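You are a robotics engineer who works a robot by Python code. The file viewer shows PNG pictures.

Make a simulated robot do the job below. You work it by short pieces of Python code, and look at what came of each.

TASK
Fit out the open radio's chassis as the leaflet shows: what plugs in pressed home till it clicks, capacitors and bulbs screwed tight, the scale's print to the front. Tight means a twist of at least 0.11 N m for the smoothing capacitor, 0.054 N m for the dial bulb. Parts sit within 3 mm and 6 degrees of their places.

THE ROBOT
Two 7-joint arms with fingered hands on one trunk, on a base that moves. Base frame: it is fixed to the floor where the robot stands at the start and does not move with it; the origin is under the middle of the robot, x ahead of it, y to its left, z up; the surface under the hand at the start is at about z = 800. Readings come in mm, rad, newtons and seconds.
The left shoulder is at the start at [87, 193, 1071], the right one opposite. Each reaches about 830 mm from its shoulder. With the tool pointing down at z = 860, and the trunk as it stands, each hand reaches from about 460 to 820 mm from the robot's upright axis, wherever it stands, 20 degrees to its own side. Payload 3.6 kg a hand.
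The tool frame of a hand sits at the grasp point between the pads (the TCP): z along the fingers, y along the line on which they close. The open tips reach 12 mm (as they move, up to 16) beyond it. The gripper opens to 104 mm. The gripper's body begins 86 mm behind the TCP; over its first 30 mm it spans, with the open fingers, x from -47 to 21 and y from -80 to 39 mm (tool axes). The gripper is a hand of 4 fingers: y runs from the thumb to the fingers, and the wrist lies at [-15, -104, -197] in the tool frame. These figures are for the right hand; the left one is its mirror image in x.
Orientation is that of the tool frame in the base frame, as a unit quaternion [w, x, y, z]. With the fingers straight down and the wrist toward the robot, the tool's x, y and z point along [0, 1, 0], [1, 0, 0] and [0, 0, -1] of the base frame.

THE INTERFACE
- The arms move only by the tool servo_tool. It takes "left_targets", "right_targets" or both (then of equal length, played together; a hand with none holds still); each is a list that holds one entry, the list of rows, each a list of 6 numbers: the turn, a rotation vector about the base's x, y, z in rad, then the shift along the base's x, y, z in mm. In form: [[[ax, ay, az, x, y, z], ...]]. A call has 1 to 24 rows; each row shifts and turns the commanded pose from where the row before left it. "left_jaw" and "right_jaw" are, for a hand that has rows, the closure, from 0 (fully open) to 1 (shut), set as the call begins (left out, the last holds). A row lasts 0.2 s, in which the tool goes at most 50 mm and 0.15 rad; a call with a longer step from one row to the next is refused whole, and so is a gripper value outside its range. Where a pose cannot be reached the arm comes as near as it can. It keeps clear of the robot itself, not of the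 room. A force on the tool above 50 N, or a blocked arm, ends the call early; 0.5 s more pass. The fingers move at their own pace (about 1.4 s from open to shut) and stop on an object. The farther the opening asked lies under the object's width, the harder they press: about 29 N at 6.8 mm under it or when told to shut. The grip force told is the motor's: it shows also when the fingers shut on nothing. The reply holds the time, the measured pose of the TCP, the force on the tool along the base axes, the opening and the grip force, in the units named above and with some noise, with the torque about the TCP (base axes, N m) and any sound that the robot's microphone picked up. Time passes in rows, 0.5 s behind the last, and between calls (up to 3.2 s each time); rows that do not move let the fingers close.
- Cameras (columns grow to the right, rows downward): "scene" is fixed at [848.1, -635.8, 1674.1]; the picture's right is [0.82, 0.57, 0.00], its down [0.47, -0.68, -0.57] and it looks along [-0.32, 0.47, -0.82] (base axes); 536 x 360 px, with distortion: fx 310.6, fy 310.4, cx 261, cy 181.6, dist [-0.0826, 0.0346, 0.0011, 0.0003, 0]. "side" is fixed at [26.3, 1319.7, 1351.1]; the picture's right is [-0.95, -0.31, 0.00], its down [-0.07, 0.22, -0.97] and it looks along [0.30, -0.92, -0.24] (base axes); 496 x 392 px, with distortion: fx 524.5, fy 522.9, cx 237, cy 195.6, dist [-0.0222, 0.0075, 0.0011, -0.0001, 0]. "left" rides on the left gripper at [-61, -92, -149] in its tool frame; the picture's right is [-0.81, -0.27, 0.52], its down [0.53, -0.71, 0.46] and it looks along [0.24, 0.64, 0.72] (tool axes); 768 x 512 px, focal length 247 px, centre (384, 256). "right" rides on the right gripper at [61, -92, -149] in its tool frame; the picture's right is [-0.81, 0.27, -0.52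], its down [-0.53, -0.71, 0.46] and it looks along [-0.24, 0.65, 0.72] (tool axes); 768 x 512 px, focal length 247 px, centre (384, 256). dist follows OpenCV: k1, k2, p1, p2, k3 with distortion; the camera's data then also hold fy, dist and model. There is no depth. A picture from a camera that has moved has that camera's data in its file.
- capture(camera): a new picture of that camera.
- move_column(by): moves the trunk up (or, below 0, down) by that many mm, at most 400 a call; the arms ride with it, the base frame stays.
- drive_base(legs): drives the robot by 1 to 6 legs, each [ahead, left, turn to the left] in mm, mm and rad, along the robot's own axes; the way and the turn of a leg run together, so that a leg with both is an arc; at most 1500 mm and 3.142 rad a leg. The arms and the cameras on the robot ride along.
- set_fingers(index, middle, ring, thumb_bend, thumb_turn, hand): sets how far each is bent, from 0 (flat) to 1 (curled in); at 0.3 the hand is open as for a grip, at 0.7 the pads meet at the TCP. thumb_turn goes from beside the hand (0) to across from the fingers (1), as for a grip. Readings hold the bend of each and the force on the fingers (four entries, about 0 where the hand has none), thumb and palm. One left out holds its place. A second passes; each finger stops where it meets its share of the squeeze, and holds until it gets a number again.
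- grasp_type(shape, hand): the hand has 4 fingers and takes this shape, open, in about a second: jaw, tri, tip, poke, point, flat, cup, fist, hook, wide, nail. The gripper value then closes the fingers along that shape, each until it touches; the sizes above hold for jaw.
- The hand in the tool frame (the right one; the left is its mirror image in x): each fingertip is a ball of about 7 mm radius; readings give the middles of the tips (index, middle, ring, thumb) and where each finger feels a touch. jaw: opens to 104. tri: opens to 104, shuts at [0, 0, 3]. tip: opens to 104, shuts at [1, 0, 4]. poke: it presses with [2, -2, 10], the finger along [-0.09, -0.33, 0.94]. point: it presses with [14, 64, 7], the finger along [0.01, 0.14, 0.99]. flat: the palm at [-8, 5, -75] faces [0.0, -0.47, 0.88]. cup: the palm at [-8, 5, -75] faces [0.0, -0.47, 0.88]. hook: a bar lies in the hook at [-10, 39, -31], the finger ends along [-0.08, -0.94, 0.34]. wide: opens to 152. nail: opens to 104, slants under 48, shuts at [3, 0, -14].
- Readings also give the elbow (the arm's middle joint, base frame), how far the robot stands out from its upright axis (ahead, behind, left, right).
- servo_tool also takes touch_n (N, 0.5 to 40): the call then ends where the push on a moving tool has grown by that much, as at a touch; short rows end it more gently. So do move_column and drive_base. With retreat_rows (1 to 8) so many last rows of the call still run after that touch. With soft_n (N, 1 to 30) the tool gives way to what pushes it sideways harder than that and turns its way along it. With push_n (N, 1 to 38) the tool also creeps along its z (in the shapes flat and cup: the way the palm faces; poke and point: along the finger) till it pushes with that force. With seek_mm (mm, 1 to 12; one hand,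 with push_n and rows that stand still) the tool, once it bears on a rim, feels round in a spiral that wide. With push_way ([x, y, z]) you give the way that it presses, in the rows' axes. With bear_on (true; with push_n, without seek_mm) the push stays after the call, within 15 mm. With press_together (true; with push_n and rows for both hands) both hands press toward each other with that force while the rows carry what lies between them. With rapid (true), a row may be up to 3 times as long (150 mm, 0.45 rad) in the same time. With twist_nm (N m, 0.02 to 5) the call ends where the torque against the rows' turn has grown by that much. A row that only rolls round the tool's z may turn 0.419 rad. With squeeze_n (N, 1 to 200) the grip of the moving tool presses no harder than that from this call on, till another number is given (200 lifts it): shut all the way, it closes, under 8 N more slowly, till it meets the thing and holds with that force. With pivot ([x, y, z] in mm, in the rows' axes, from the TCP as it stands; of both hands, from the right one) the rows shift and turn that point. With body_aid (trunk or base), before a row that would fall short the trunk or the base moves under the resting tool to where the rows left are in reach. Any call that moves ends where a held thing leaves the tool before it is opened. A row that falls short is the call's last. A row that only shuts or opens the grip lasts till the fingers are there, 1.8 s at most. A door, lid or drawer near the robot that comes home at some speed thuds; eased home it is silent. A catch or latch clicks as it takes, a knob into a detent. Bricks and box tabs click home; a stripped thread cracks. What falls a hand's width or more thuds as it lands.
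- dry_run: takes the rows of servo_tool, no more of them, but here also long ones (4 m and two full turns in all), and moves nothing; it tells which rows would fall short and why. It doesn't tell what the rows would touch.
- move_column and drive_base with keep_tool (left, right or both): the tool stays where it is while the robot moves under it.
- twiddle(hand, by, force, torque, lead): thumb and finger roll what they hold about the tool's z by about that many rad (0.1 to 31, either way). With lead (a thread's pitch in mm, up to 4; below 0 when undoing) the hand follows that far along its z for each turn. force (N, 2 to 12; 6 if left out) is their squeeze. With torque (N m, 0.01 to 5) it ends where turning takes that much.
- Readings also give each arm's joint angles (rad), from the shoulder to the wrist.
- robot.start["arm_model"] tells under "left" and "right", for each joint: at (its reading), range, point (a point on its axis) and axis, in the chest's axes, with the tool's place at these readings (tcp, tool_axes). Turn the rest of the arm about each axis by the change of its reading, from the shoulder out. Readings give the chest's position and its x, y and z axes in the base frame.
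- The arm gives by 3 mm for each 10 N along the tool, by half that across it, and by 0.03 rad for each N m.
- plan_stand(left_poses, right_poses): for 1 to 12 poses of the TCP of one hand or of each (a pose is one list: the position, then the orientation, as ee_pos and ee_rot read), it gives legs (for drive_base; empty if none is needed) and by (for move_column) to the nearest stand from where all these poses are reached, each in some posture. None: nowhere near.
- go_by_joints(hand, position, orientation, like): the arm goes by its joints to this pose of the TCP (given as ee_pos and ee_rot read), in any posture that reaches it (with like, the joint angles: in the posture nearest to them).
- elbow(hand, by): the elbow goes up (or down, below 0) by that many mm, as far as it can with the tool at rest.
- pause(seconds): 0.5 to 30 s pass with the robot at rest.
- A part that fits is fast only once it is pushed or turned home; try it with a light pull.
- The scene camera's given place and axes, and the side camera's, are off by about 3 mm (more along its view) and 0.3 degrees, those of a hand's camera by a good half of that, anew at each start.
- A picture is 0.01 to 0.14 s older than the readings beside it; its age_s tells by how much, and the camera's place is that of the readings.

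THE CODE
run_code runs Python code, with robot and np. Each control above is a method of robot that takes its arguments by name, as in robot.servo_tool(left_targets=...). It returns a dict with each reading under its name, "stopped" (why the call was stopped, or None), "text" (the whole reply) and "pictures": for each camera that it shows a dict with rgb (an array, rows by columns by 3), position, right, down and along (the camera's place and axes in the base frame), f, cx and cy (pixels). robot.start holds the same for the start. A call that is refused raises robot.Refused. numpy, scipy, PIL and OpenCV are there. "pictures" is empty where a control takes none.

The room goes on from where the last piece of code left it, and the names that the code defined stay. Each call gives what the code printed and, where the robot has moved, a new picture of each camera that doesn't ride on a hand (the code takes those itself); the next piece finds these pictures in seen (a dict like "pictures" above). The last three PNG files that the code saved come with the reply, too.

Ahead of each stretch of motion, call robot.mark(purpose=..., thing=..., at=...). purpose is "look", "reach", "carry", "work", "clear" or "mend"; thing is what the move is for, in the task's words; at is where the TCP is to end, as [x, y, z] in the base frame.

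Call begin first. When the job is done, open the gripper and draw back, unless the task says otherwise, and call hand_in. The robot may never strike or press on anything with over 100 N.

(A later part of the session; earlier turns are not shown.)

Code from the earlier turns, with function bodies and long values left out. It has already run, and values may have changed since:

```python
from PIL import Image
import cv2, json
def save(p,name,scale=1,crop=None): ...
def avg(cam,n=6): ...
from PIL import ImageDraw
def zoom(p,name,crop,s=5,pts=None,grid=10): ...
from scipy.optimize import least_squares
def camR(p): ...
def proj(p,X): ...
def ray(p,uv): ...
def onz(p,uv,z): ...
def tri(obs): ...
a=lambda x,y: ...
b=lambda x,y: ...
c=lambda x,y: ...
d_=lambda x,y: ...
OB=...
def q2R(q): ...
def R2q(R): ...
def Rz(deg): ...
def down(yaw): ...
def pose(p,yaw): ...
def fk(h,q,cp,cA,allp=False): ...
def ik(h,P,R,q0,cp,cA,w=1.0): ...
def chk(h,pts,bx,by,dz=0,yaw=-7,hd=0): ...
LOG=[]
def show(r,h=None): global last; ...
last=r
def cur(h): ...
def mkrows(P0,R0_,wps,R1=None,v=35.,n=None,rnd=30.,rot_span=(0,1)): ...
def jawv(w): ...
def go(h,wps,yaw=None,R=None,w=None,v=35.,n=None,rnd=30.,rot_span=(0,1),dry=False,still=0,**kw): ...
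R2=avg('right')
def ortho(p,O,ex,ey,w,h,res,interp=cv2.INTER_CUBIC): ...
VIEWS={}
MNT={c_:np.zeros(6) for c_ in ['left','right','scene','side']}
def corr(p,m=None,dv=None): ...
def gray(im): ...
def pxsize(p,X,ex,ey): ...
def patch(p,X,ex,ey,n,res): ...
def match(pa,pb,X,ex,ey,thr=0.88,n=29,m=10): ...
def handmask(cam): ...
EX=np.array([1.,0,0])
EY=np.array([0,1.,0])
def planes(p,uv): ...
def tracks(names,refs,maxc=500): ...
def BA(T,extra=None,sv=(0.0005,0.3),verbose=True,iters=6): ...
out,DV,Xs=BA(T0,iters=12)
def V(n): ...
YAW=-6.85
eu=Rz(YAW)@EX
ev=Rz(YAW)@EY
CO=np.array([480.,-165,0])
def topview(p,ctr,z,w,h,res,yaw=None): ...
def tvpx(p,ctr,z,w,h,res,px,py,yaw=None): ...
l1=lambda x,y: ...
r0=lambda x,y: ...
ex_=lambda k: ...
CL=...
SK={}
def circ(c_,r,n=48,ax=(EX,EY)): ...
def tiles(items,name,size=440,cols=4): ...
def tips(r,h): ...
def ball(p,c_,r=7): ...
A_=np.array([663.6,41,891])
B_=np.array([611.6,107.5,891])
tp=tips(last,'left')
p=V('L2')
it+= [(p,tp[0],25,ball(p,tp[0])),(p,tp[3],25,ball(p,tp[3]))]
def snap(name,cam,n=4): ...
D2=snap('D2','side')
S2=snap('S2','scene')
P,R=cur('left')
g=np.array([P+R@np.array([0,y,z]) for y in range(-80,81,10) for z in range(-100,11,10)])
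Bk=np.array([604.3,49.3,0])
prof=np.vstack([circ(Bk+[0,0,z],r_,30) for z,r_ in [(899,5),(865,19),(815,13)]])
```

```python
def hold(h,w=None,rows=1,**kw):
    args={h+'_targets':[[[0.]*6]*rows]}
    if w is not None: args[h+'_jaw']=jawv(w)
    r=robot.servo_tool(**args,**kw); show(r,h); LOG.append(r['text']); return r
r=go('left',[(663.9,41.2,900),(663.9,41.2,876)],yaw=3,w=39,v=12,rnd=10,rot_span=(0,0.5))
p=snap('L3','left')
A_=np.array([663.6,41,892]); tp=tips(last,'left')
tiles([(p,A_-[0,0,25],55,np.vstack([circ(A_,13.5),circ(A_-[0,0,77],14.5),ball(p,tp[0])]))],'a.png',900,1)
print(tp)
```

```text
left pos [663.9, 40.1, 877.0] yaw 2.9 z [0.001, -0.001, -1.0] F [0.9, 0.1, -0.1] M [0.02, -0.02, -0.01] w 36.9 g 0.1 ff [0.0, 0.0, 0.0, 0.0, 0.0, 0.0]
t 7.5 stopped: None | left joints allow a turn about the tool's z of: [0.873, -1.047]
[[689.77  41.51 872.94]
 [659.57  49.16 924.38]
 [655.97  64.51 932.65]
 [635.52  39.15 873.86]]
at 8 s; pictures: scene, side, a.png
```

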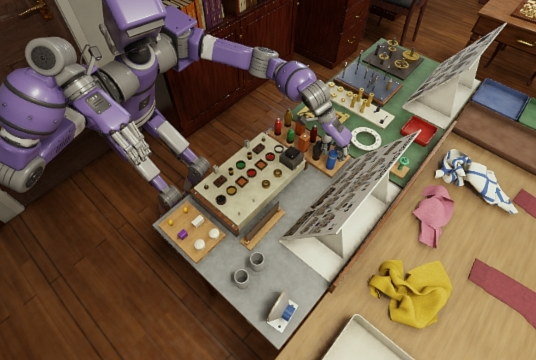

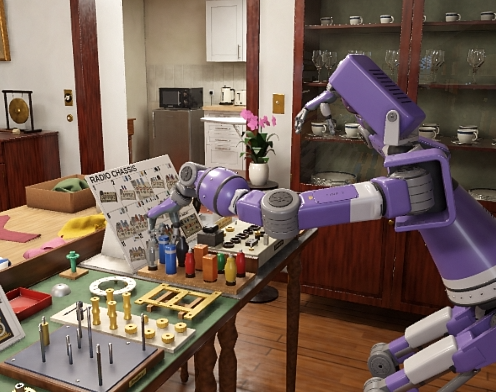

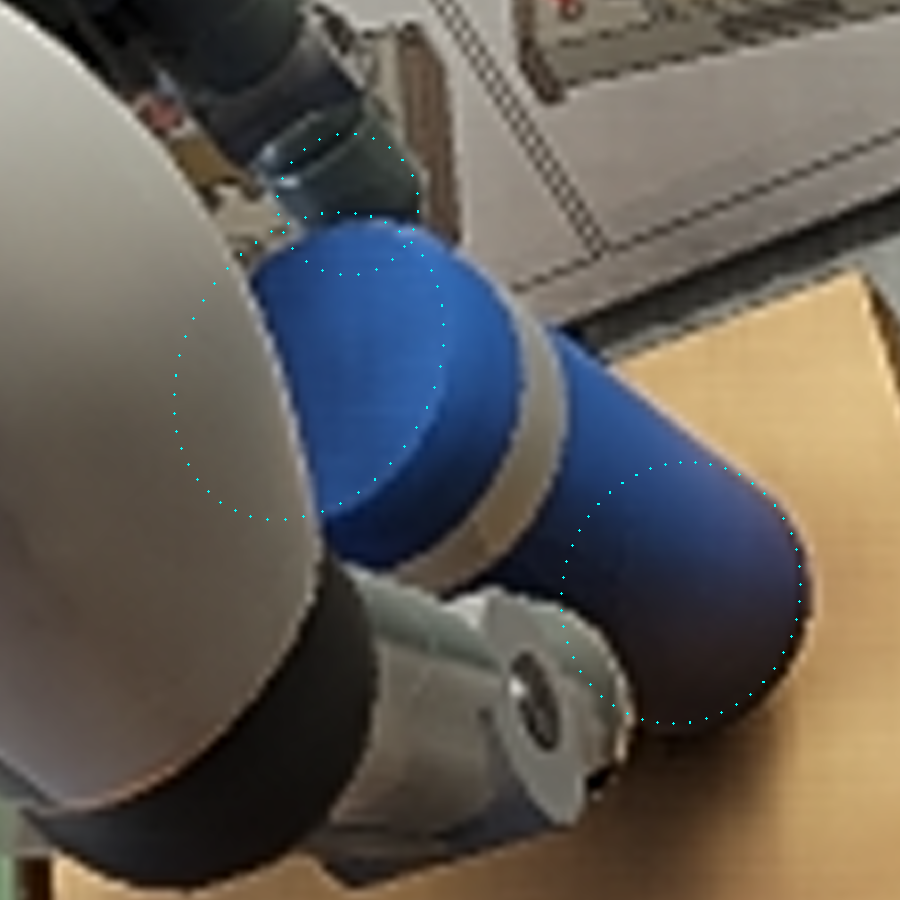

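```python
r=hold('left',w=0,squeeze_n=20); print(r['left_fingertips'])
p=snap('L4','left'); tp=tips(last,'left'); print(tp)
tiles([(p,A_-[0,0,25],55,np.vstack([circ(A_,13.5),circ(A_-[0,0,77],14.5),ball(p,tp[0])]))],'a.png',900,1)
```

```text
left pos [664.1, 40.5, 876.9] yaw 2.9 z [0.001, 0.001, -1.0] F [-0.3, 1.0, -0.4] M [0.03, -0.03, 0.03] w 24.7 g 20.4 ff [18.2, 0.0, 0.0, 0.0, 18.2, 0.0]
t 8.8 stopped: None | left joints allow a turn about the tool's z of: [0.873, -1.047]
[[-9.3, 17.9, 5.9], [8.7, -3.0, -51.7], [25.3, -6.6, -59.8], [3.0, -17.8, 2.1]]
[[682.46  32.13 871.01]
 [660.59  48.96 928.61]
 [656.14  65.34 936.73]
 [646.17  42.59 874.78]]
at 9 s; pictures: scene, side, a.png
```

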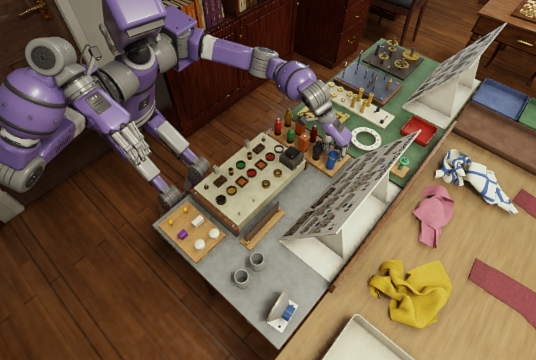

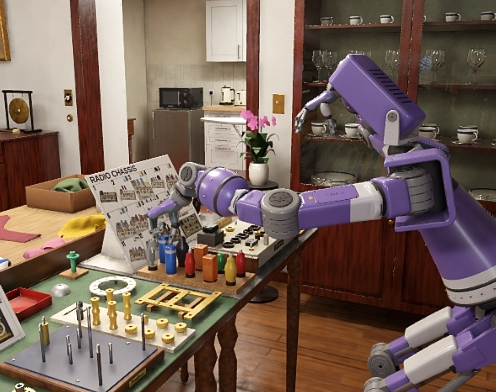

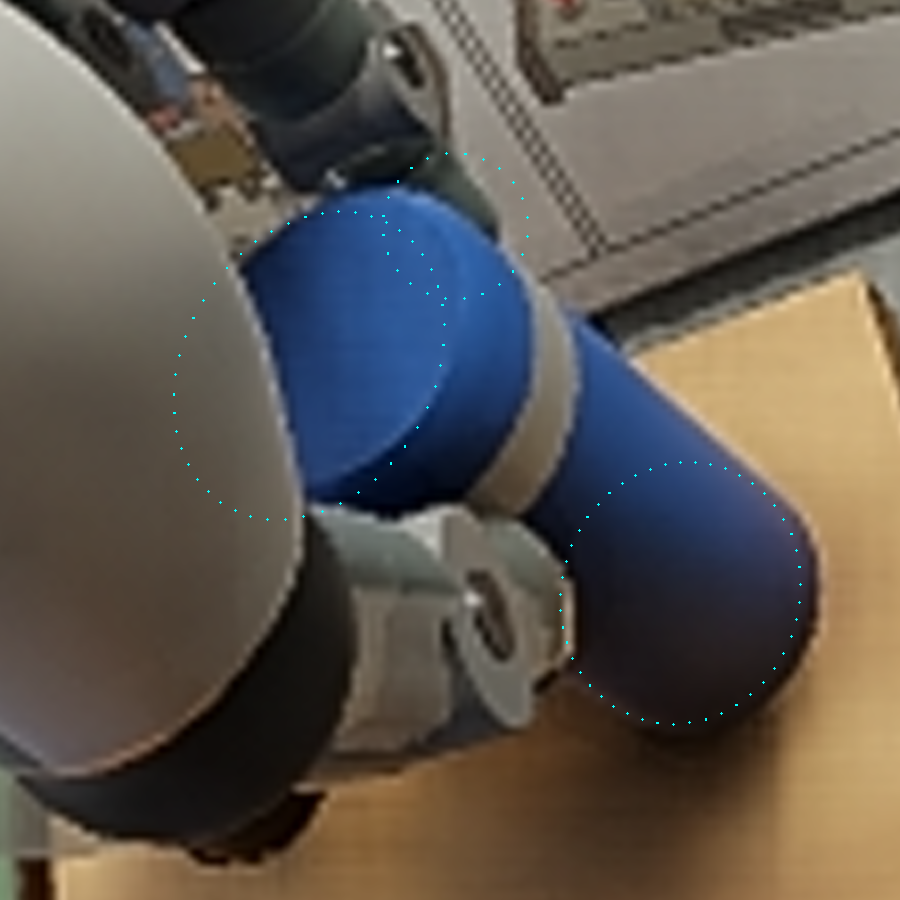

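```python
r=hold('left',w=0,squeeze_n=6,rows=2); print(r['left_fingertips'])
p=snap('L5','left'); tp=tips(last,'left'); print(tp)
tiles([(p,A_-[0,0,25],55,np.vstack([circ(A_,13.5),circ(A_-[0,0,77],14.5),ball(p,tp[0])]))],'a.png',900,1)
```

```text
left pos [664.1, 40.5, 877.0] yaw 2.9 z [0.001, 0.001, -1.0] F [0.8, 0.1, -0.3] M [0.0, -0.03, 0.0] w 21.3 g 6.9 ff [7.8, 0.1, 0.0, 0.0, 8.0, 0.1]
t 9.7 stopped: None | left joints allow a turn about the tool's z of: [0.873, -1.047]
[[0.0, 19.3, 3.8], [9.1, -2.5, -59.5], [25.4, -5.1, -66.3], [-3.2, -20.0, 3.1]]
[[683.38  41.49 873.23]
 [661.06  49.37 936.51]
 [657.62  65.51 943.33]
 [644.29  36.29 873.87]]
at 10 s; pictures: scene, side, a.png
```

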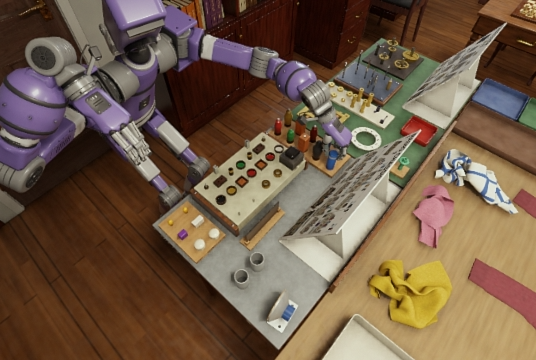

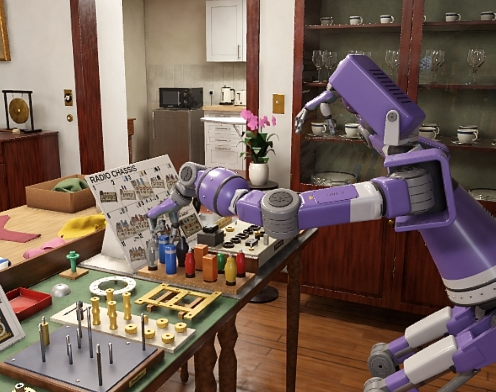

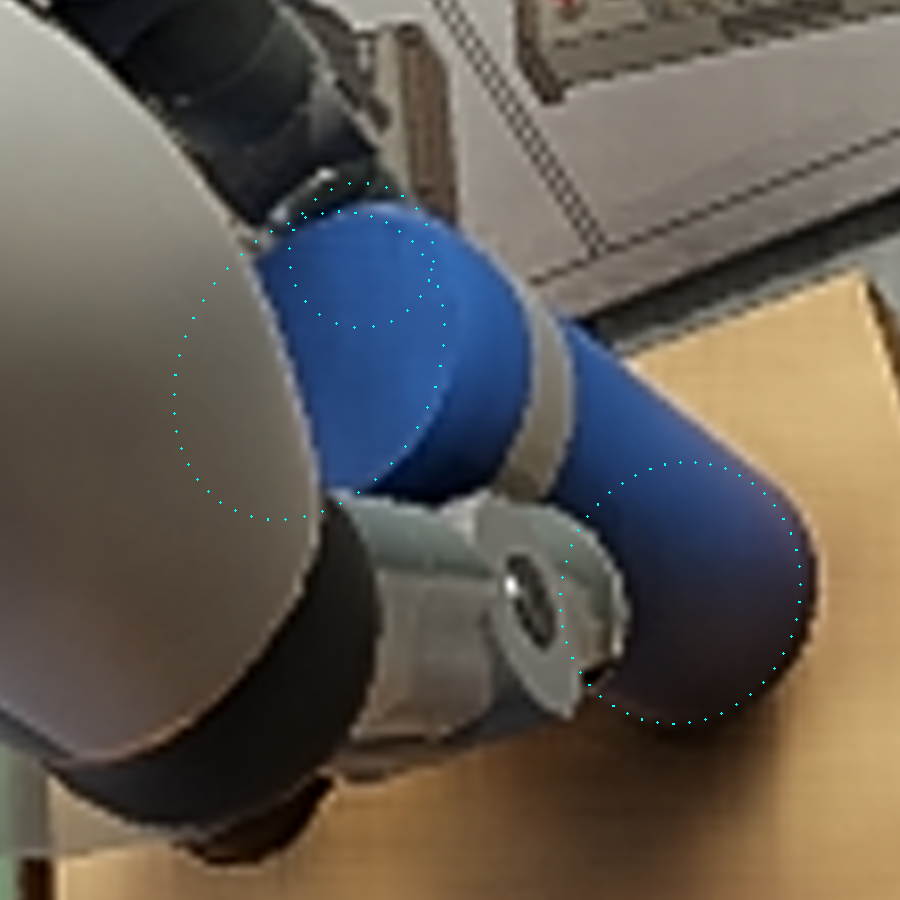

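```python
def ch(u,v,z): return CO+u*eu+v*ev+[0,0,z]
robot.mark(purpose='carry',thing='smoothing capacitor',at=[548,-117,940])
r=go('left',[(664.1,40.5,945),(625,-45,992),(560,-108,985),(548,-116,955)],yaw=-7,v=28,rnd=30,rot_span=(0.25,1)); print(r['left_fingertips'])
p=snap('L6','left'); pr=snap('R6','right'); ps=snap('S6','scene'); pd=snap('D6','side')
tp=tips(last,'left'); P,R=cur('left'); c_=(tp[0]+tp[3])/2; c_[2]=P[2]+15
pts=np.vstack([circ(c_,13),circ(c_-[0,0,77],14),circ(c_-[0,0,88],6),circ(SK['nut1'],7),circ(SK['nut1'],14.5)])
tiles([(p,c_-[0,0,45],65,pts),(pr,c_-[0,0,45],40,pts),(ps,c_-[0,0,45],30,pts),(pd,c_-[0,0,45],30,pts)],'a.png',800,2)
```

```text
left pos [548.0, -114.0, 955.1] yaw -7.1 z [0.0, 0.0, -1.0] F [0.0, -0.3, -0.7] M [0.0, -0.03, 0.0] w 22.3 g 5.8 ff [6.2, 0.1, 0.1, 0.1, 6.2, 0.0]
t 13.0 stopped: None | left joints allow a turn about the tool's z of: [1.745, -1.745]
[[0.0, 19.3, 3.8], [8.3, -3.4, -59.3], [24.5, -3.9, -66.7], [1.2, -20.1, 3.0]]
at 13 s; pictures: scene, side, a.png
```

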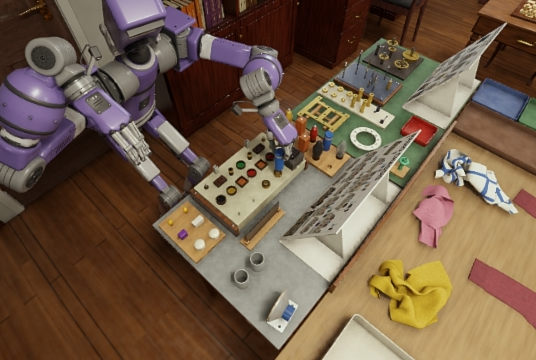

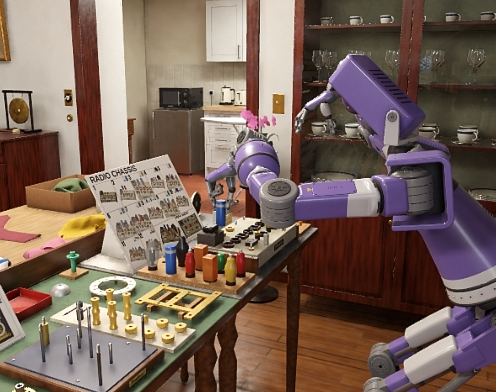

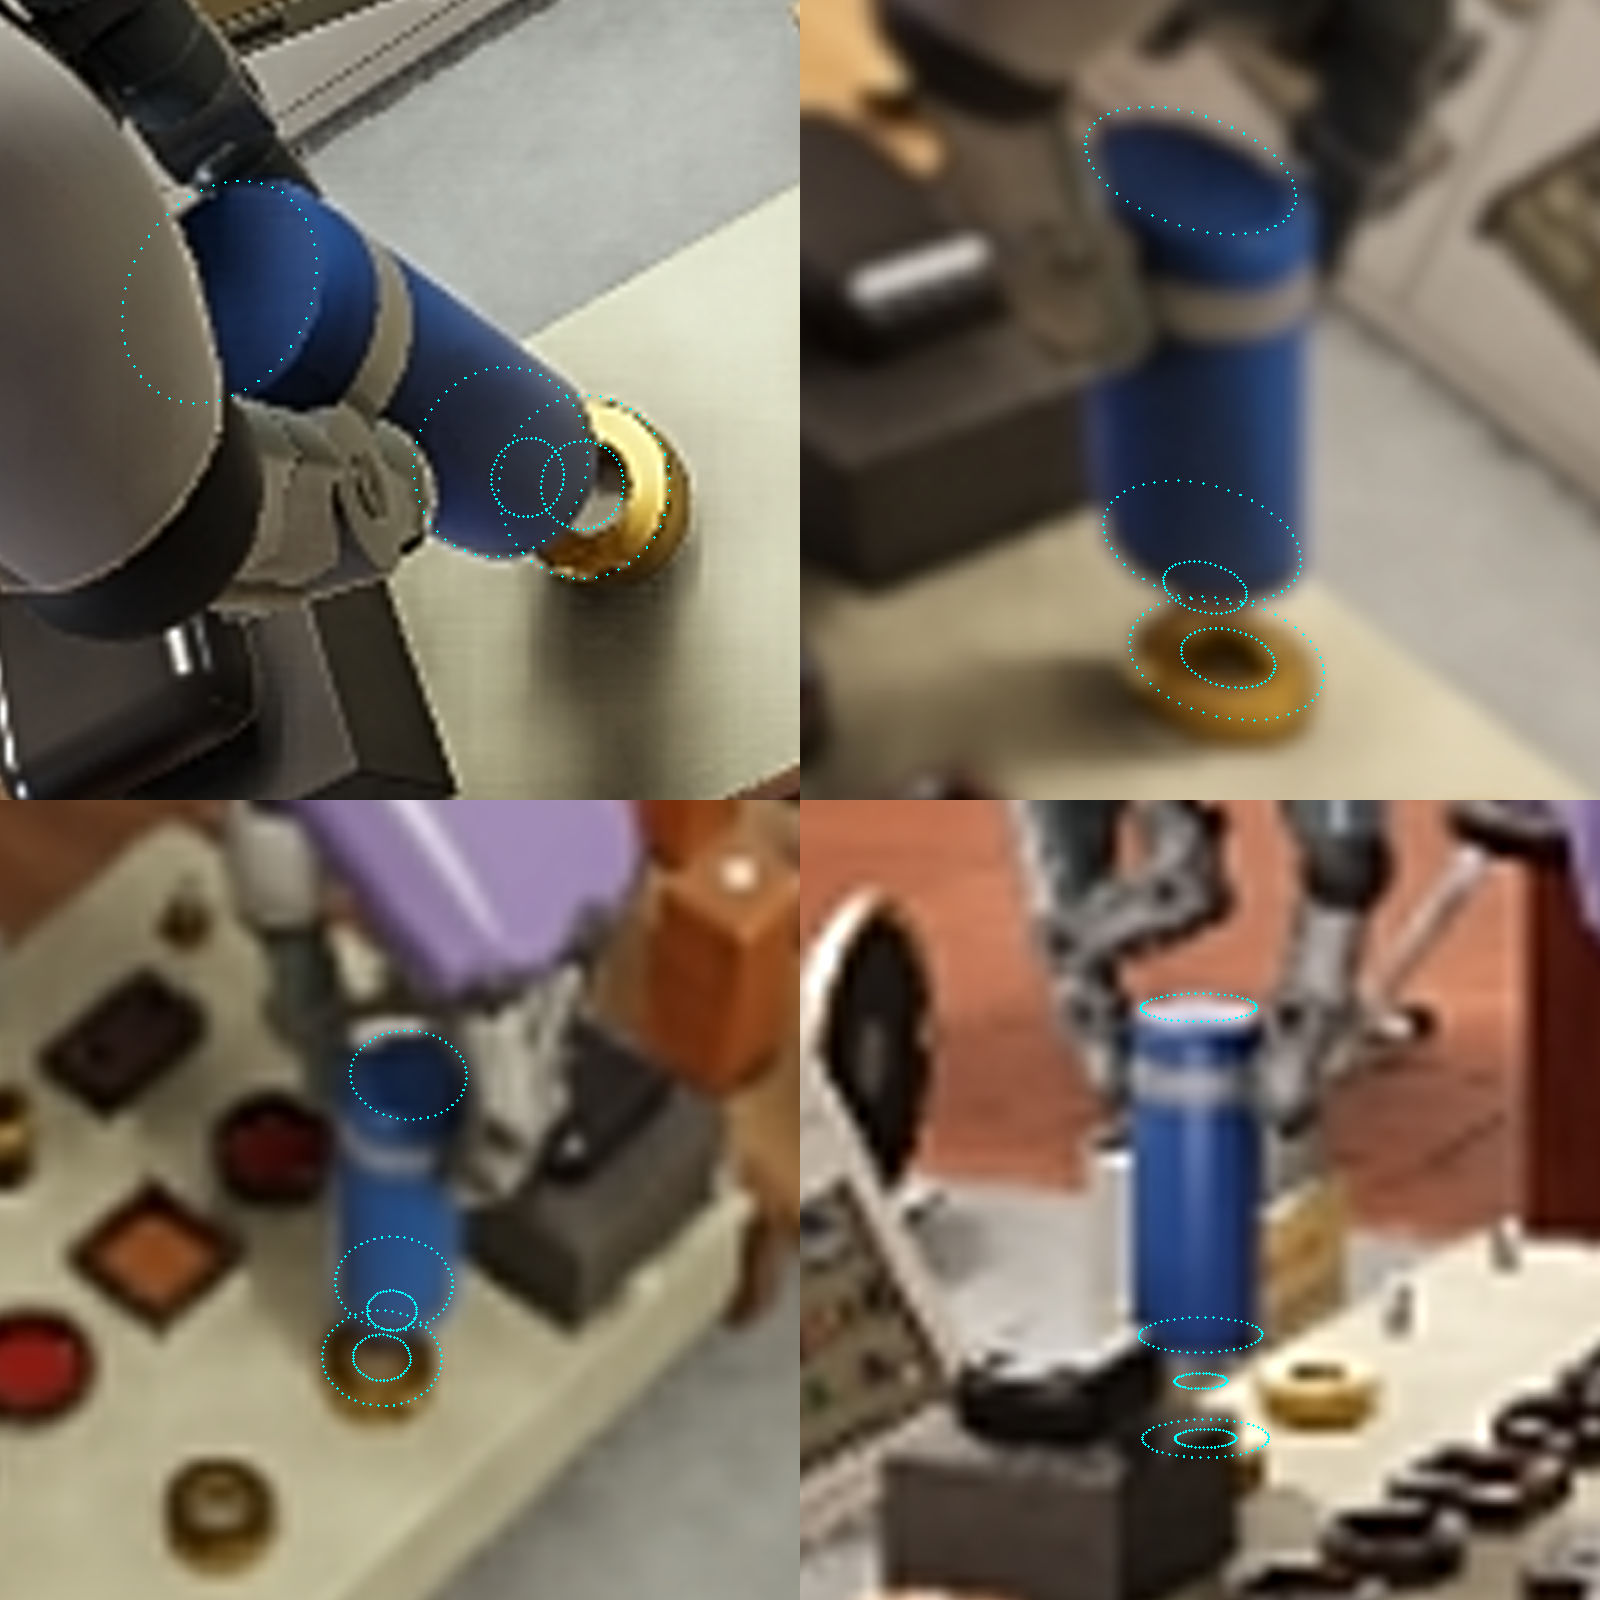

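```python
from scipy.spatial import ConvexHull
from scipy.ndimage import map_coordinates
def rev(profile,n=120,step=3.):
    # convex pieces between neighbouring profile points (z,r)
    pcs=[]
    for (z0,r0_),(z1,r1) in zip(profile[:-1],profile[1:]):
        pcs.append(np.vstack([circ((0,0,z0),r0_,n),circ((0,0,z1),r1,n)]))
    return pcs
def box(x0,x1,y0,y1,z0,z1): return [np.array([[x,y,z] for x in (x0,x1) for y in (y0,y1) for z in (z0,z1)],float)]
def silh(p,pcs,P,R,sp=1.5):
    hulls=[];out=[]
    for pc in pcs:
        uv=proj(p,P+pc@R.T); H_=ConvexHull(uv); hulls.append((uv,H_))
    for k,(uv,H_) in enumerate(hulls):
        vs=H_.vertices; a_=uv[vs];b_=np.roll(a_,-1,0); l=np.linalg.norm(b_-a_,axis=1); cs=np.concatenate([[0],np.cumsum(l)])
        s=np.arange(0.3,cs[-1],sp); i=np.searchsorted(cs,s,'right')-1; t=((s-cs[i])/l[i])[:,None]
        X=pcs[k][vs][i]*(1-t)+np.roll(pcs[k][vs],-1,0)[i]*t; q=proj(p,P+X@R.T)
        e=(b_-a_)[i]/l[i][:,None]; nn=np.stack([e[:,1],-e[:,0]],1); keep=np.ones(len(q),bool)
        for k2,(uv2,H2) in enumerate(hulls):
            if k2!=k: keep&=((q+0.15*nn)@H2.equations[:,:2].T+H2.equations[:,2]).max(1)>0
        out.append((X[keep],nn[keep],np.full(keep.sum(),k),vs[i][keep],np.roll(vs,-1)[i][keep],t[keep]))
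    return [np.concatenate([o[j] for o in out]) for j in range(6)]
def edges(p,q,nn,rng):
    if 'lab' not in p: p['lab']=cv2.GaussianBlur(cv2.cvtColor(p['rgb'].astype(np.float32)/255,cv2.COLOR_RGB2Lab),(0,0),0.6)*np.array([1,1.5,1.5],np.float32)
    s=np.arange(-rng,rng+0.01,0.2); tg=np.stack([-nn[:,1],nn[:,0]],1)
    def samp(o):
        Q=q[:,None]+(s[None,:,None]+o)*nn[:,None]-0.5
        return sum(np.stack([map_coordinates(p['lab'][...,c_],[Q[...,1]+k*tg[:,1:2],Q[...,0]+k*tg[:,0:1]],order=1,mode='nearest') for c_ in range(3)],-1) for k in (-1,0,1))/3
    G=np.linalg.norm(samp(0.6)-samp(-0.6),axis=2); Gw=G*np.exp(-0.5*(s/(rng*1.0))**2); i=Gw.argmax(1); ok=(i>0)&(i<len(s)-1)
    W=np.clip(G-0.7*G[np.arange(len(i)),i][:,None],0,None)*(np.abs(s[None]-s[i][:,None])<1.3)
    return (W*s).sum(1)/(W.sum(1)+1e-9),G[np.arange(len(i)),i]*ok
def occl(p,q,nn):
    # hand camera: drop points where the thumb or finger of a given reading covers the outline
    keep=(q[:,0]>2)&(q[:,1]>2)&(q[:,0]<p['rgb'].shape[1]-2)&(q[:,1]<p['rgb'].shape[0]-2)
    for poly in p.get('occ',[]):
        keep&=np.array([cv2.pointPolygonTest(poly.astype(np.float32),(float(x),float(y)),True)<-1 for x,y in q])
    return keep
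def addocc(p,r,h):
    P=np.array(r[h+'_ee_pos']);R=q2R(r[h+'_ee_rot']); T=np.array(r[h+'_fingertips']); th=T[3]
    pcs=[[(th,8.5),(th+[0,-5,-12],11.5)],[(th+[0,-5,-12],11.5),((th+np.array([0,-55,-50]))/2+[0,-3,-12],13)],[((th+np.array([0,-55,-50]))/2+[0,-3,-16],16),(np.array([0,-48,-70]),24)]]
    p['occ']=[]
    for pc in pcs:
        uv=np.vstack([proj(p,ball(p,P+R@c_,r_)) for c_,r_ in pc]); p['occ'].append(uv[ConvexHull(uv).vertices])
    return p
def fit(views,model,P,R=np.eye(3),th=(),sig=(3,3,3,0.05,0.05,1e-4),sth=None,rngs=(4,3,2,1.5,1.5),wts=None,name=None,extra=None,half=None,gmin=5):
    P=np.array(P,float); x=np.concatenate([np.zeros(6),th]); x0=x.copy(); sg=np.concatenate([sig,sth if sth is not None else np.ones(len(th))])
    def un(x): return P+x[:3],cv2.Rodrigues(x[3:6])[0]@R,(model(*x[6:]) if callable(model) else model)
    for rng in rngs:
        Pn,Rn,pcs=un(x); data=[]
        for vi,p in enumerate(views):
            X,nn,k,i0,i1,t=silh(p,pcs,Pn,Rn); q=proj(p,Pn+X@Rn.T); keep=occl(p,q,nn)
            rr=rng if np.linalg.norm(p['position']-Pn)<350 else max(1.5,rng*0.6)
            dd,g=edges(p,q,nn,rr); keep&=g>gmin
            off=np.concatenate([[0],np.cumsum([len(c_) for c_ in pcs])])[k]
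            w=(wts[vi] if wts else 1.)*np.sqrt(np.clip(g/20,0,1))
            data.append((p,(off+i0)[keep],(off+i1)[keep],t[keep],(q+dd[:,None]*nn)[keep],nn[keep],w[keep]))
        def f(x):
            Pn,Rn,pcs=un(x); A=np.vstack(pcs); o=[]
            for p,i0,i1,t,tq,nn,w in data:
                e=((proj(p,Pn+(A[i0]*(1-t)+A[i1]*t)@Rn.T)-tq)*nn).sum(1); s=0.25*rng
                o.append(w*np.sign(e)*s*np.sqrt(np.log1p((e/s)**2))/0.8)
            o.append((x-x0)/sg)
            if extra: o.append(extra(Pn,Rn))
            return np.concatenate(o)
        r=least_squares(f,x,x_scale=np.minimum(sg,1)); x=r.x
    Pn,Rn,pcs=un(x); sd=np.sqrt(np.diag(np.linalg.inv(r.jac.T@r.jac)))
    print('P',Pn,'axis',Rn[:,2].round(3).tolist(),'yaw %.1f'%np.degrees(np.arctan2(Rn[1,0],Rn[0,0])),'th',x[6:],'sd',sd[:3],np.degrees(sd[3:6]),sd[6:])
    if name:
        it=[]; ctr=Pn+Rn@((np.vstack(pcs).min(0)+np.vstack(pcs).max(0))/2)
        for p in views:
            X,nn=silh(p,pcs,Pn,Rn)[:2]; X=Pn+X@Rn.T; q=proj(p,X); it.append((p,ctr,half or np.abs(q-proj(p,ctr)).max()*1.3+3,X[occl(p,q,nn)]))
        tiles(it,name,450 if len(views)>4 else (600 if len(views)==3 else 700),4 if len(views)>4 else (3 if len(views)==3 else 2))
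    return Pn,Rn,x[6:]
capm=lambda r_,h_: rev([(0,r_-1.3),(-1.3,r_),(-h_,r_)])
PB,RB,th=fit([V('L2'),V('L0'),V('R0'),V('R1'),V('S0'),V('D0')],capm,(611.6,107.5,892),th=(14.5,78),sig=(3,3,3,1e-3,1e-3,1e-4),sth=(2,3),wts=[1,1,.5,.5,.5,.5],name='a.png')
addocc(p,last,'left')
Pc,Rc,_=fit([p,pr,ps,pd],capm(*th),c_,wts=[1,.5,.5,.5],name='b.png')
print('stud',Pc+Rc@[0,0,-th[1]-10],'tips',tp[0],tp[3])
```

```text
P [611.58 108.49 890.04] axis [0.0, -0.0, 1.0] yaw -0.0 th [14.67 75.59] sd [0.12 0.24 0.43] [0.06 0.05 0.01] [0.07 0.58]
P [ 547.7  -113.67  967.32] axis [-0.007, 0.002, 1.0] yaw 0.0 th [] sd [0.66 0.32 0.7 ] [0.26 0.4  0.01] []
stud [ 548.27 -113.84  881.73] tips [ 567.15 -116.37  951.3 ] [ 528.2  -110.34  952.1 ]
at 13 s; pictures: a.png, b.png
```

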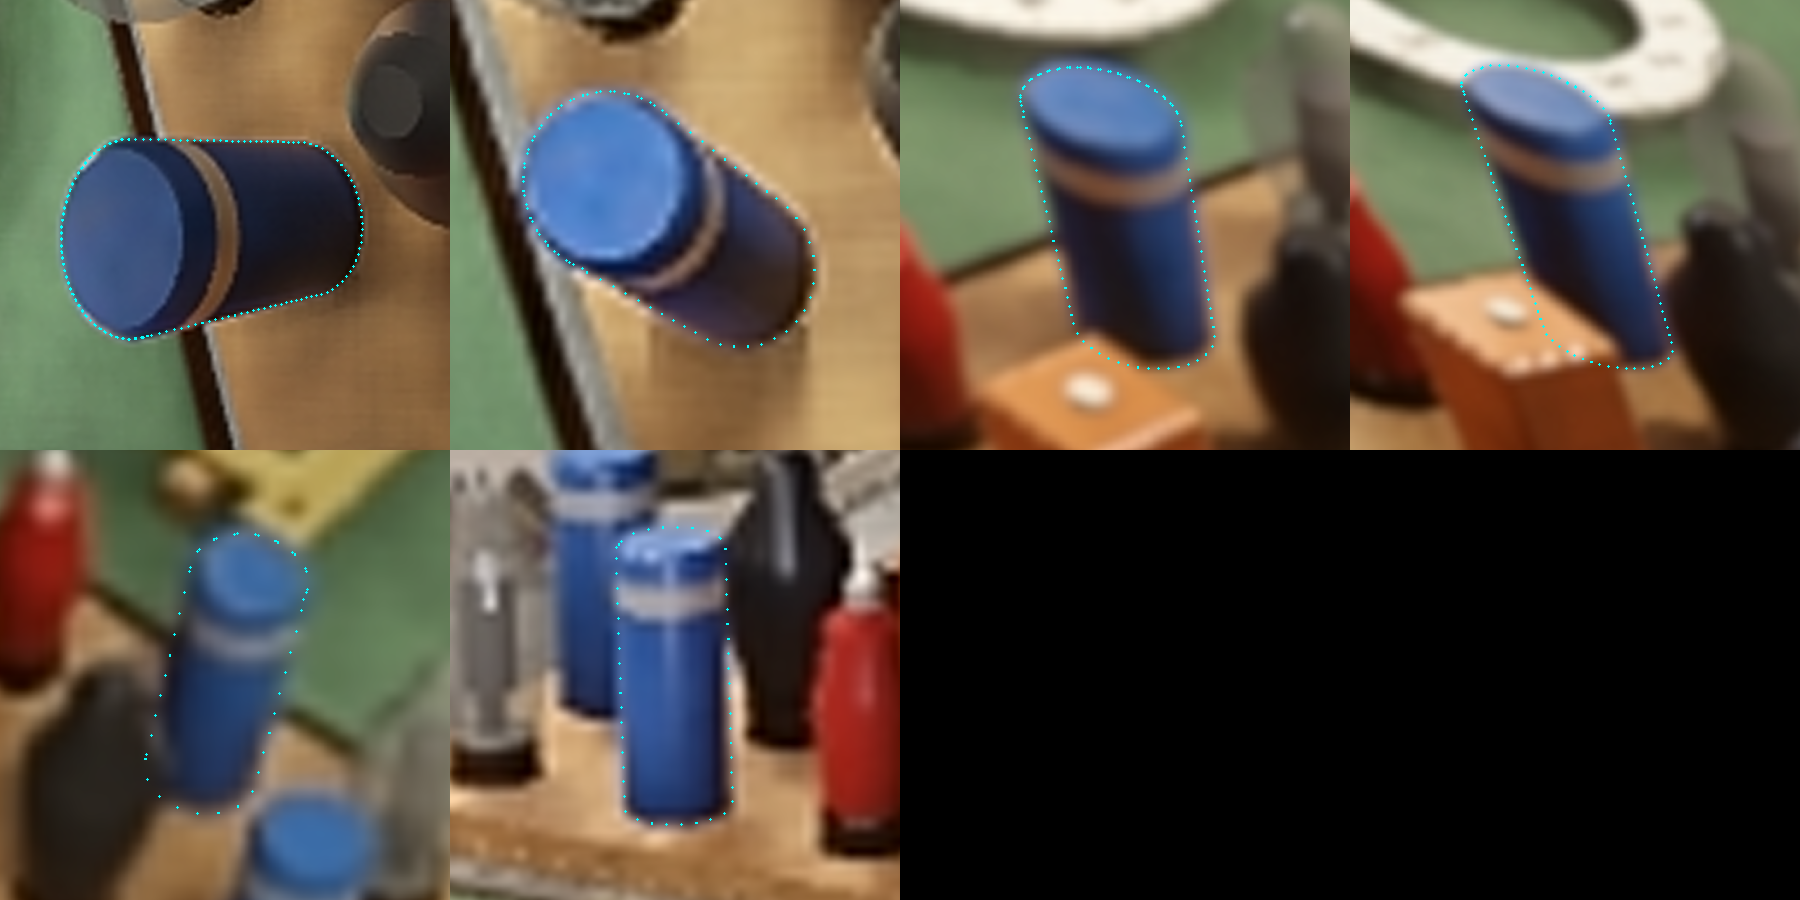

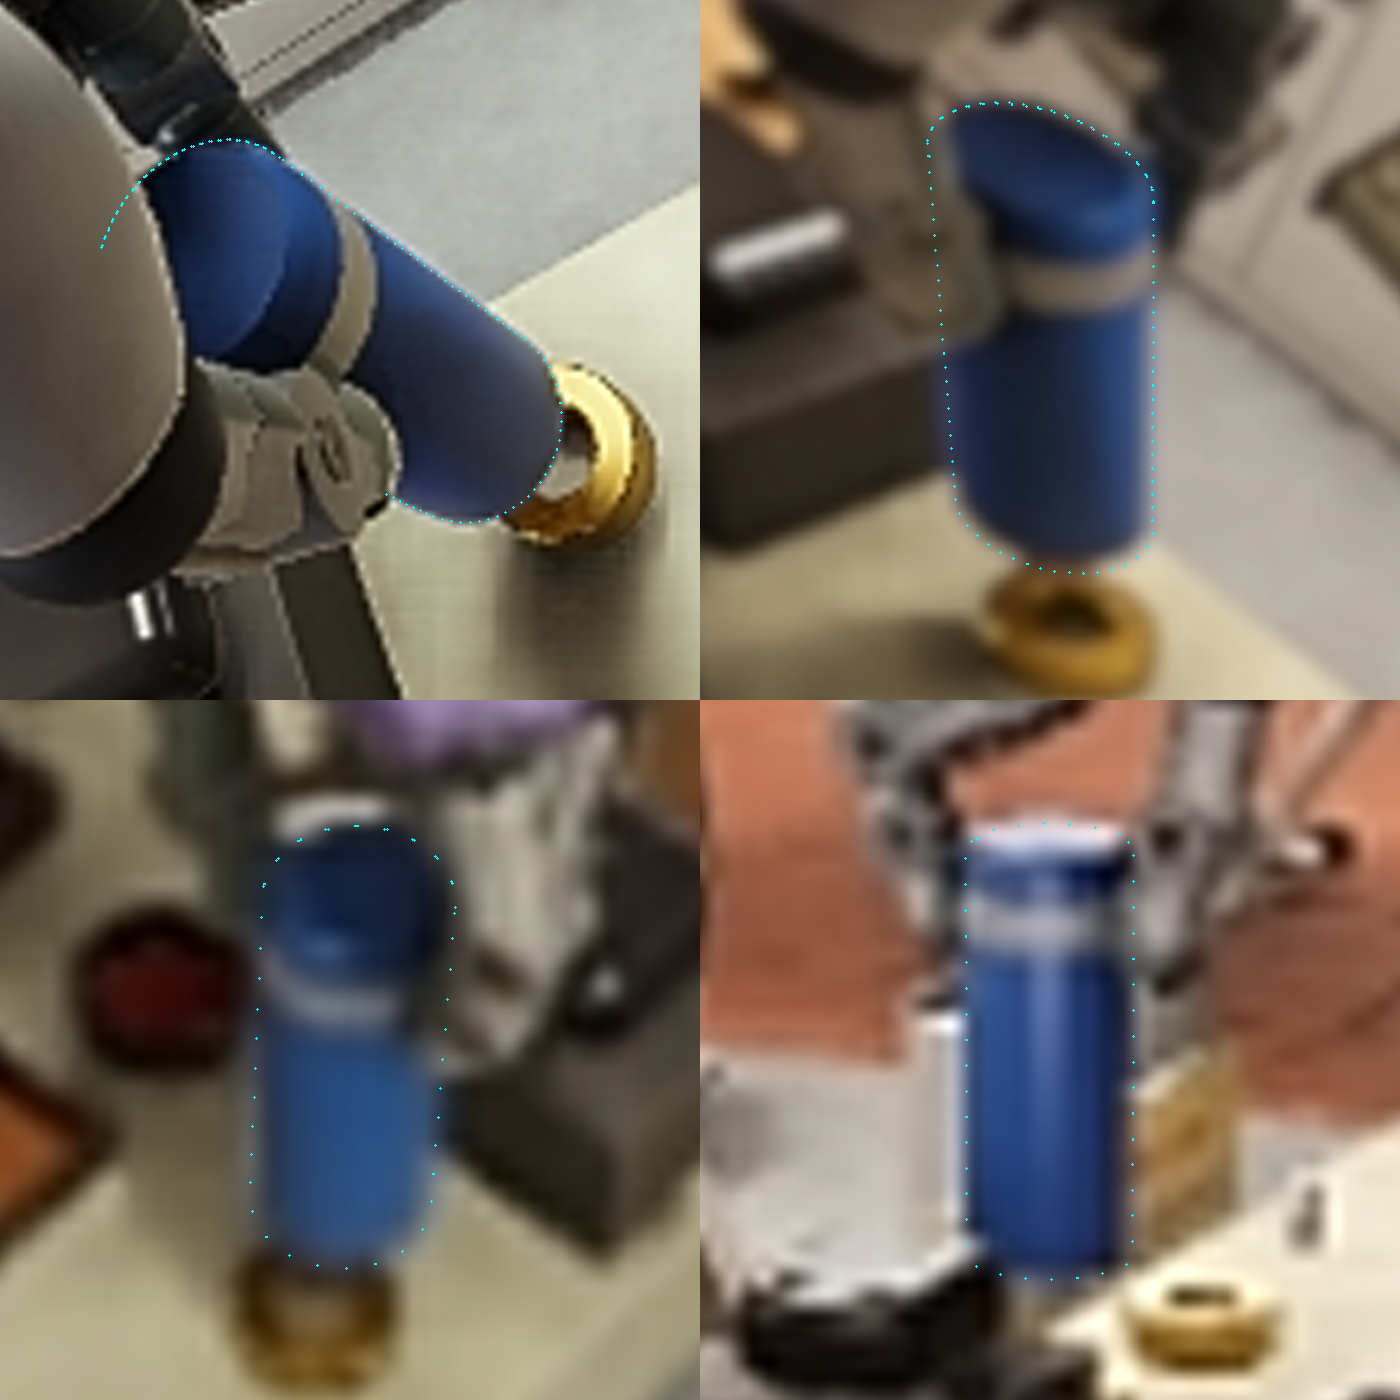

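```python
def mv(h,steps,**kw):
    rows=[[0.,0.,0.]+[float(x) for x in s] if len(s)==3 else [float(x) for x in s] for s in steps]
    w=kw.pop('w',None)
    args={h+'_targets':[rows]}
    if w is not None: args[h+'_jaw']=jawv(w)
    r=robot.servo_tool(**args,**kw); show(r,h); LOG.append(r['text']); return r
r=mv('left',[(-0.2,-2,-3),(-0.1,-1.3,-4),(0,0,-3)]+[(0,0,-1.5)]*10,touch_n=2.5); print(r['left_fingertips'])
def look(h,tag,others=('scene','side')):
    o='right' if h=='left' else 'left'
    ph=addocc(snap(tag+'h',h),last,h)
    return [ph,snap(tag+'o',o)]+[snap(tag+c_,c_) for c_ in others]
vs=look('left','c1a'); P,R=cur('left')
Pc,Rc,_=fit(vs,capm(14.67,75.6),P+[0,0,12],wts=[1,.5,.5,.5],name='b.png'); print('bottom',Pc+Rc@[0,0,-75.6])
```

```text
left pos [547.4, -118.6, 935.5] yaw -7.1 z [0.0, 0.0, -1.0] F [-0.9, 0.6, -0.1] M [0.01, -0.02, 0.02] w 24.7 g 5.9 ff [6.2, 0.0, 0.0, 0.1, 6.5, 0.1]
t 15.9 stopped: stopped in row 12 (left hand): the force on the tool changed by as much as was asked; the commanded pose now lies on the row's line, as far along as the tool got | left joints allow a turn about the tool's z of: [1.745, -1.745] / stopped in row 12 (left hand): the force on the tool changed by as much as was asked; the commanded pose now lies on the row's line, as far along as the tool got
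[[-1.4, 19.0, 3.9], [9.7, -3.1, -58.6], [24.5, -3.9, -66.7], [-0.6, -19.9, 2.7]]
P [ 547.57 -116.99  948.78] axis [0.002, -0.006, 1.0] yaw 0.0 th [] sd [0.7  0.32 0.76] [0.26 0.41 0.01] []
bottom [ 547.4  -116.52  873.18]
at 16 s; pictures: scene, side, b.png
```

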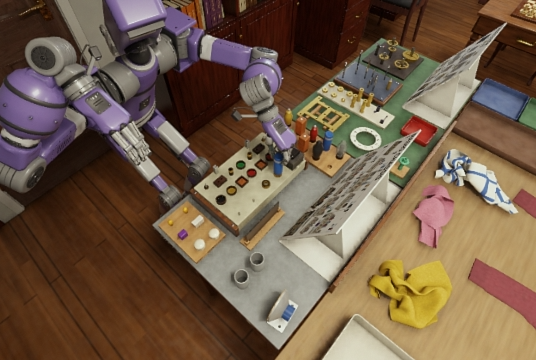

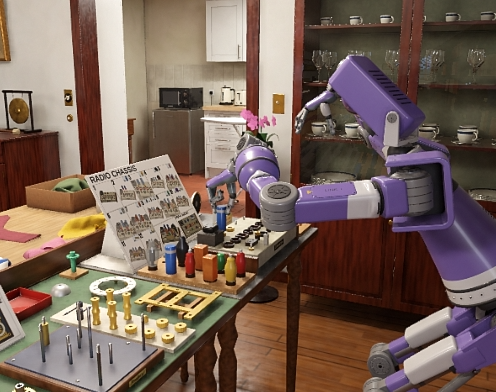

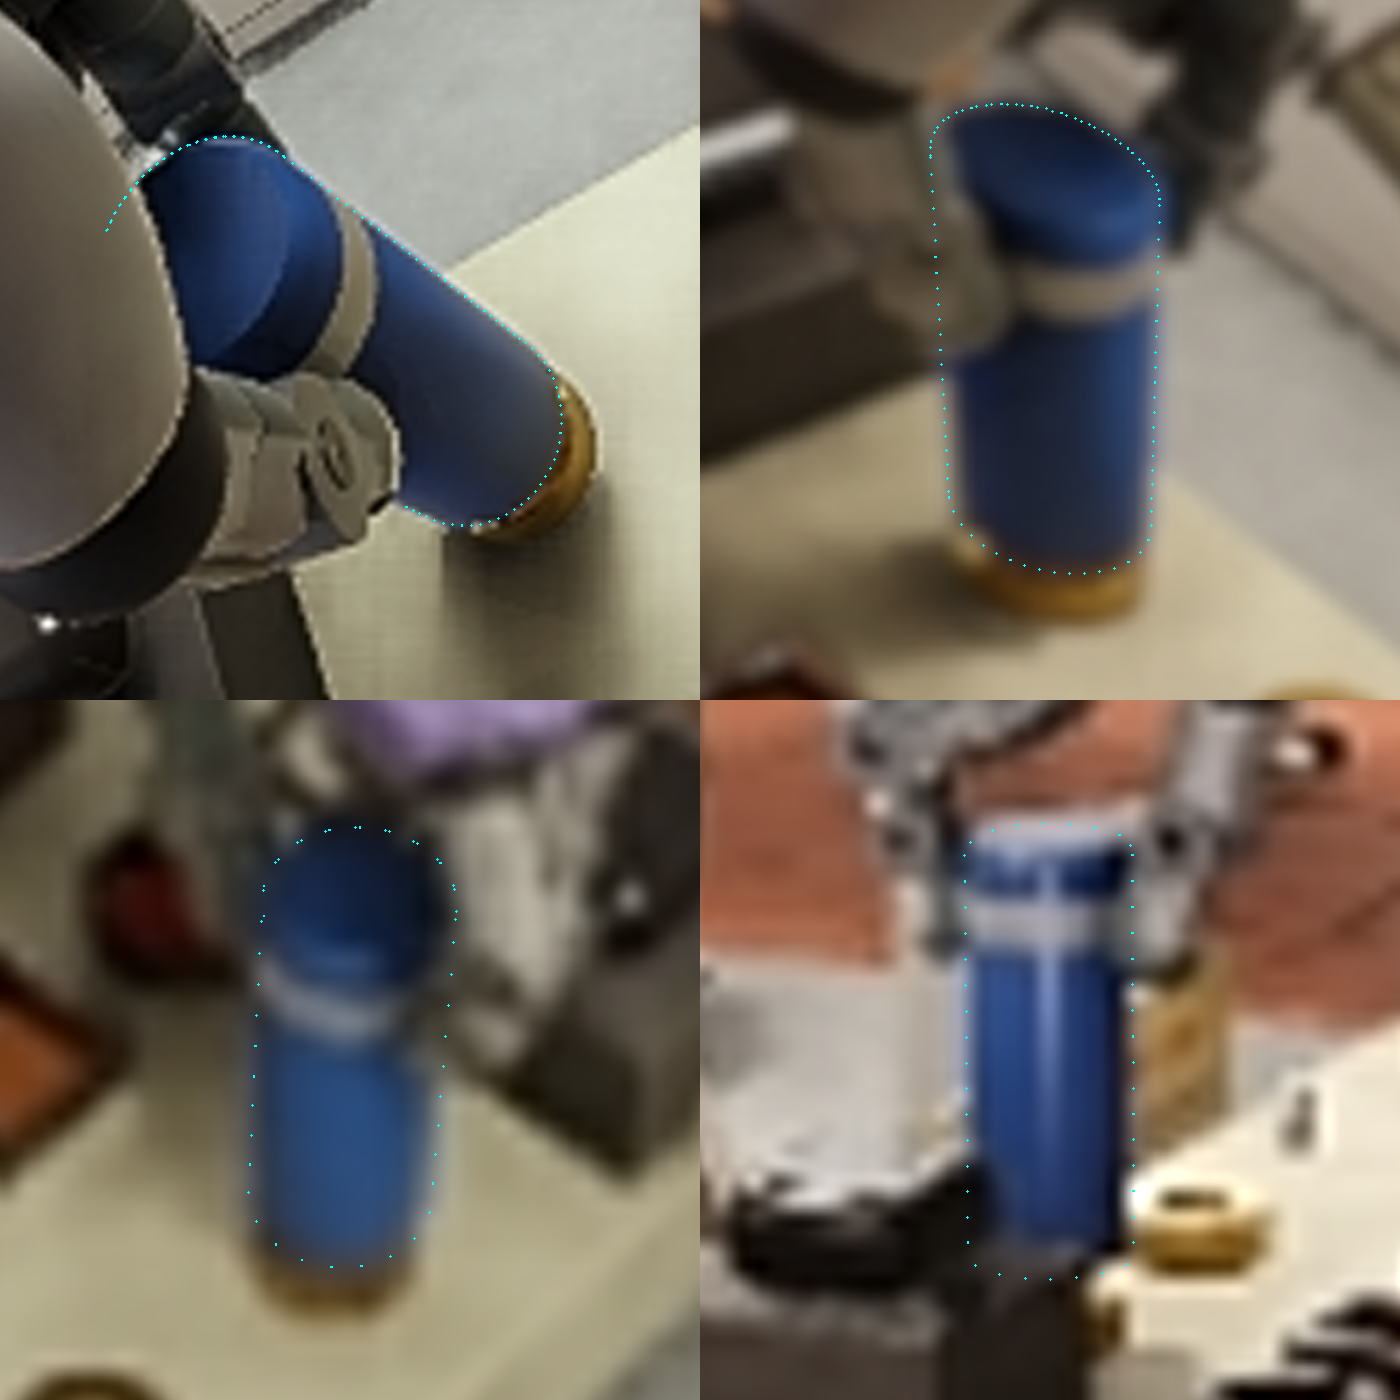

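```python
def chassis_pts():
    o=[]
    for v_ in (138,92,0,-92,-138): o.append(circ(ch(-2.2,v_-0.3,864.2),16))
    o.append(circ(ch(-52,-0.3,864.2),16))
    for k in ('nut1','nut2'): o+= [circ(SK[k],14.5),circ(SK[k]-[0,0,11],14.5)]
    for k in ('bs1','bs2'): o+= [circ(SK[k],8,24)]
    for k in ('hL1','hL2','hR1','hR2'): o+= [circ([SK[k][0],SK[k][1],866],3,12)]
    return np.vstack(o)
tp=tips(last,'left'); print(tp)
pts=np.vstack([chassis_pts(),ball(vs[0],tp[0]),ball(vs[0],tp[3])])
zoom(vs[0],'a.png',(330,240,700,512),5,pts=proj(vs[0],pts)-0.5)
print(robot.capture(camera='left').keys())
```

```text
[[ 566.08 -122.32  931.6 ]
 [ 545.52 -108.59  994.1 ]
 [ 546.54  -93.81 1002.2 ]
 [ 527.58 -116.75  932.8 ]]
dict_keys(['stopped', 'text', 'taken', 'pictures'])
at 16 s; pictures: a.png
```

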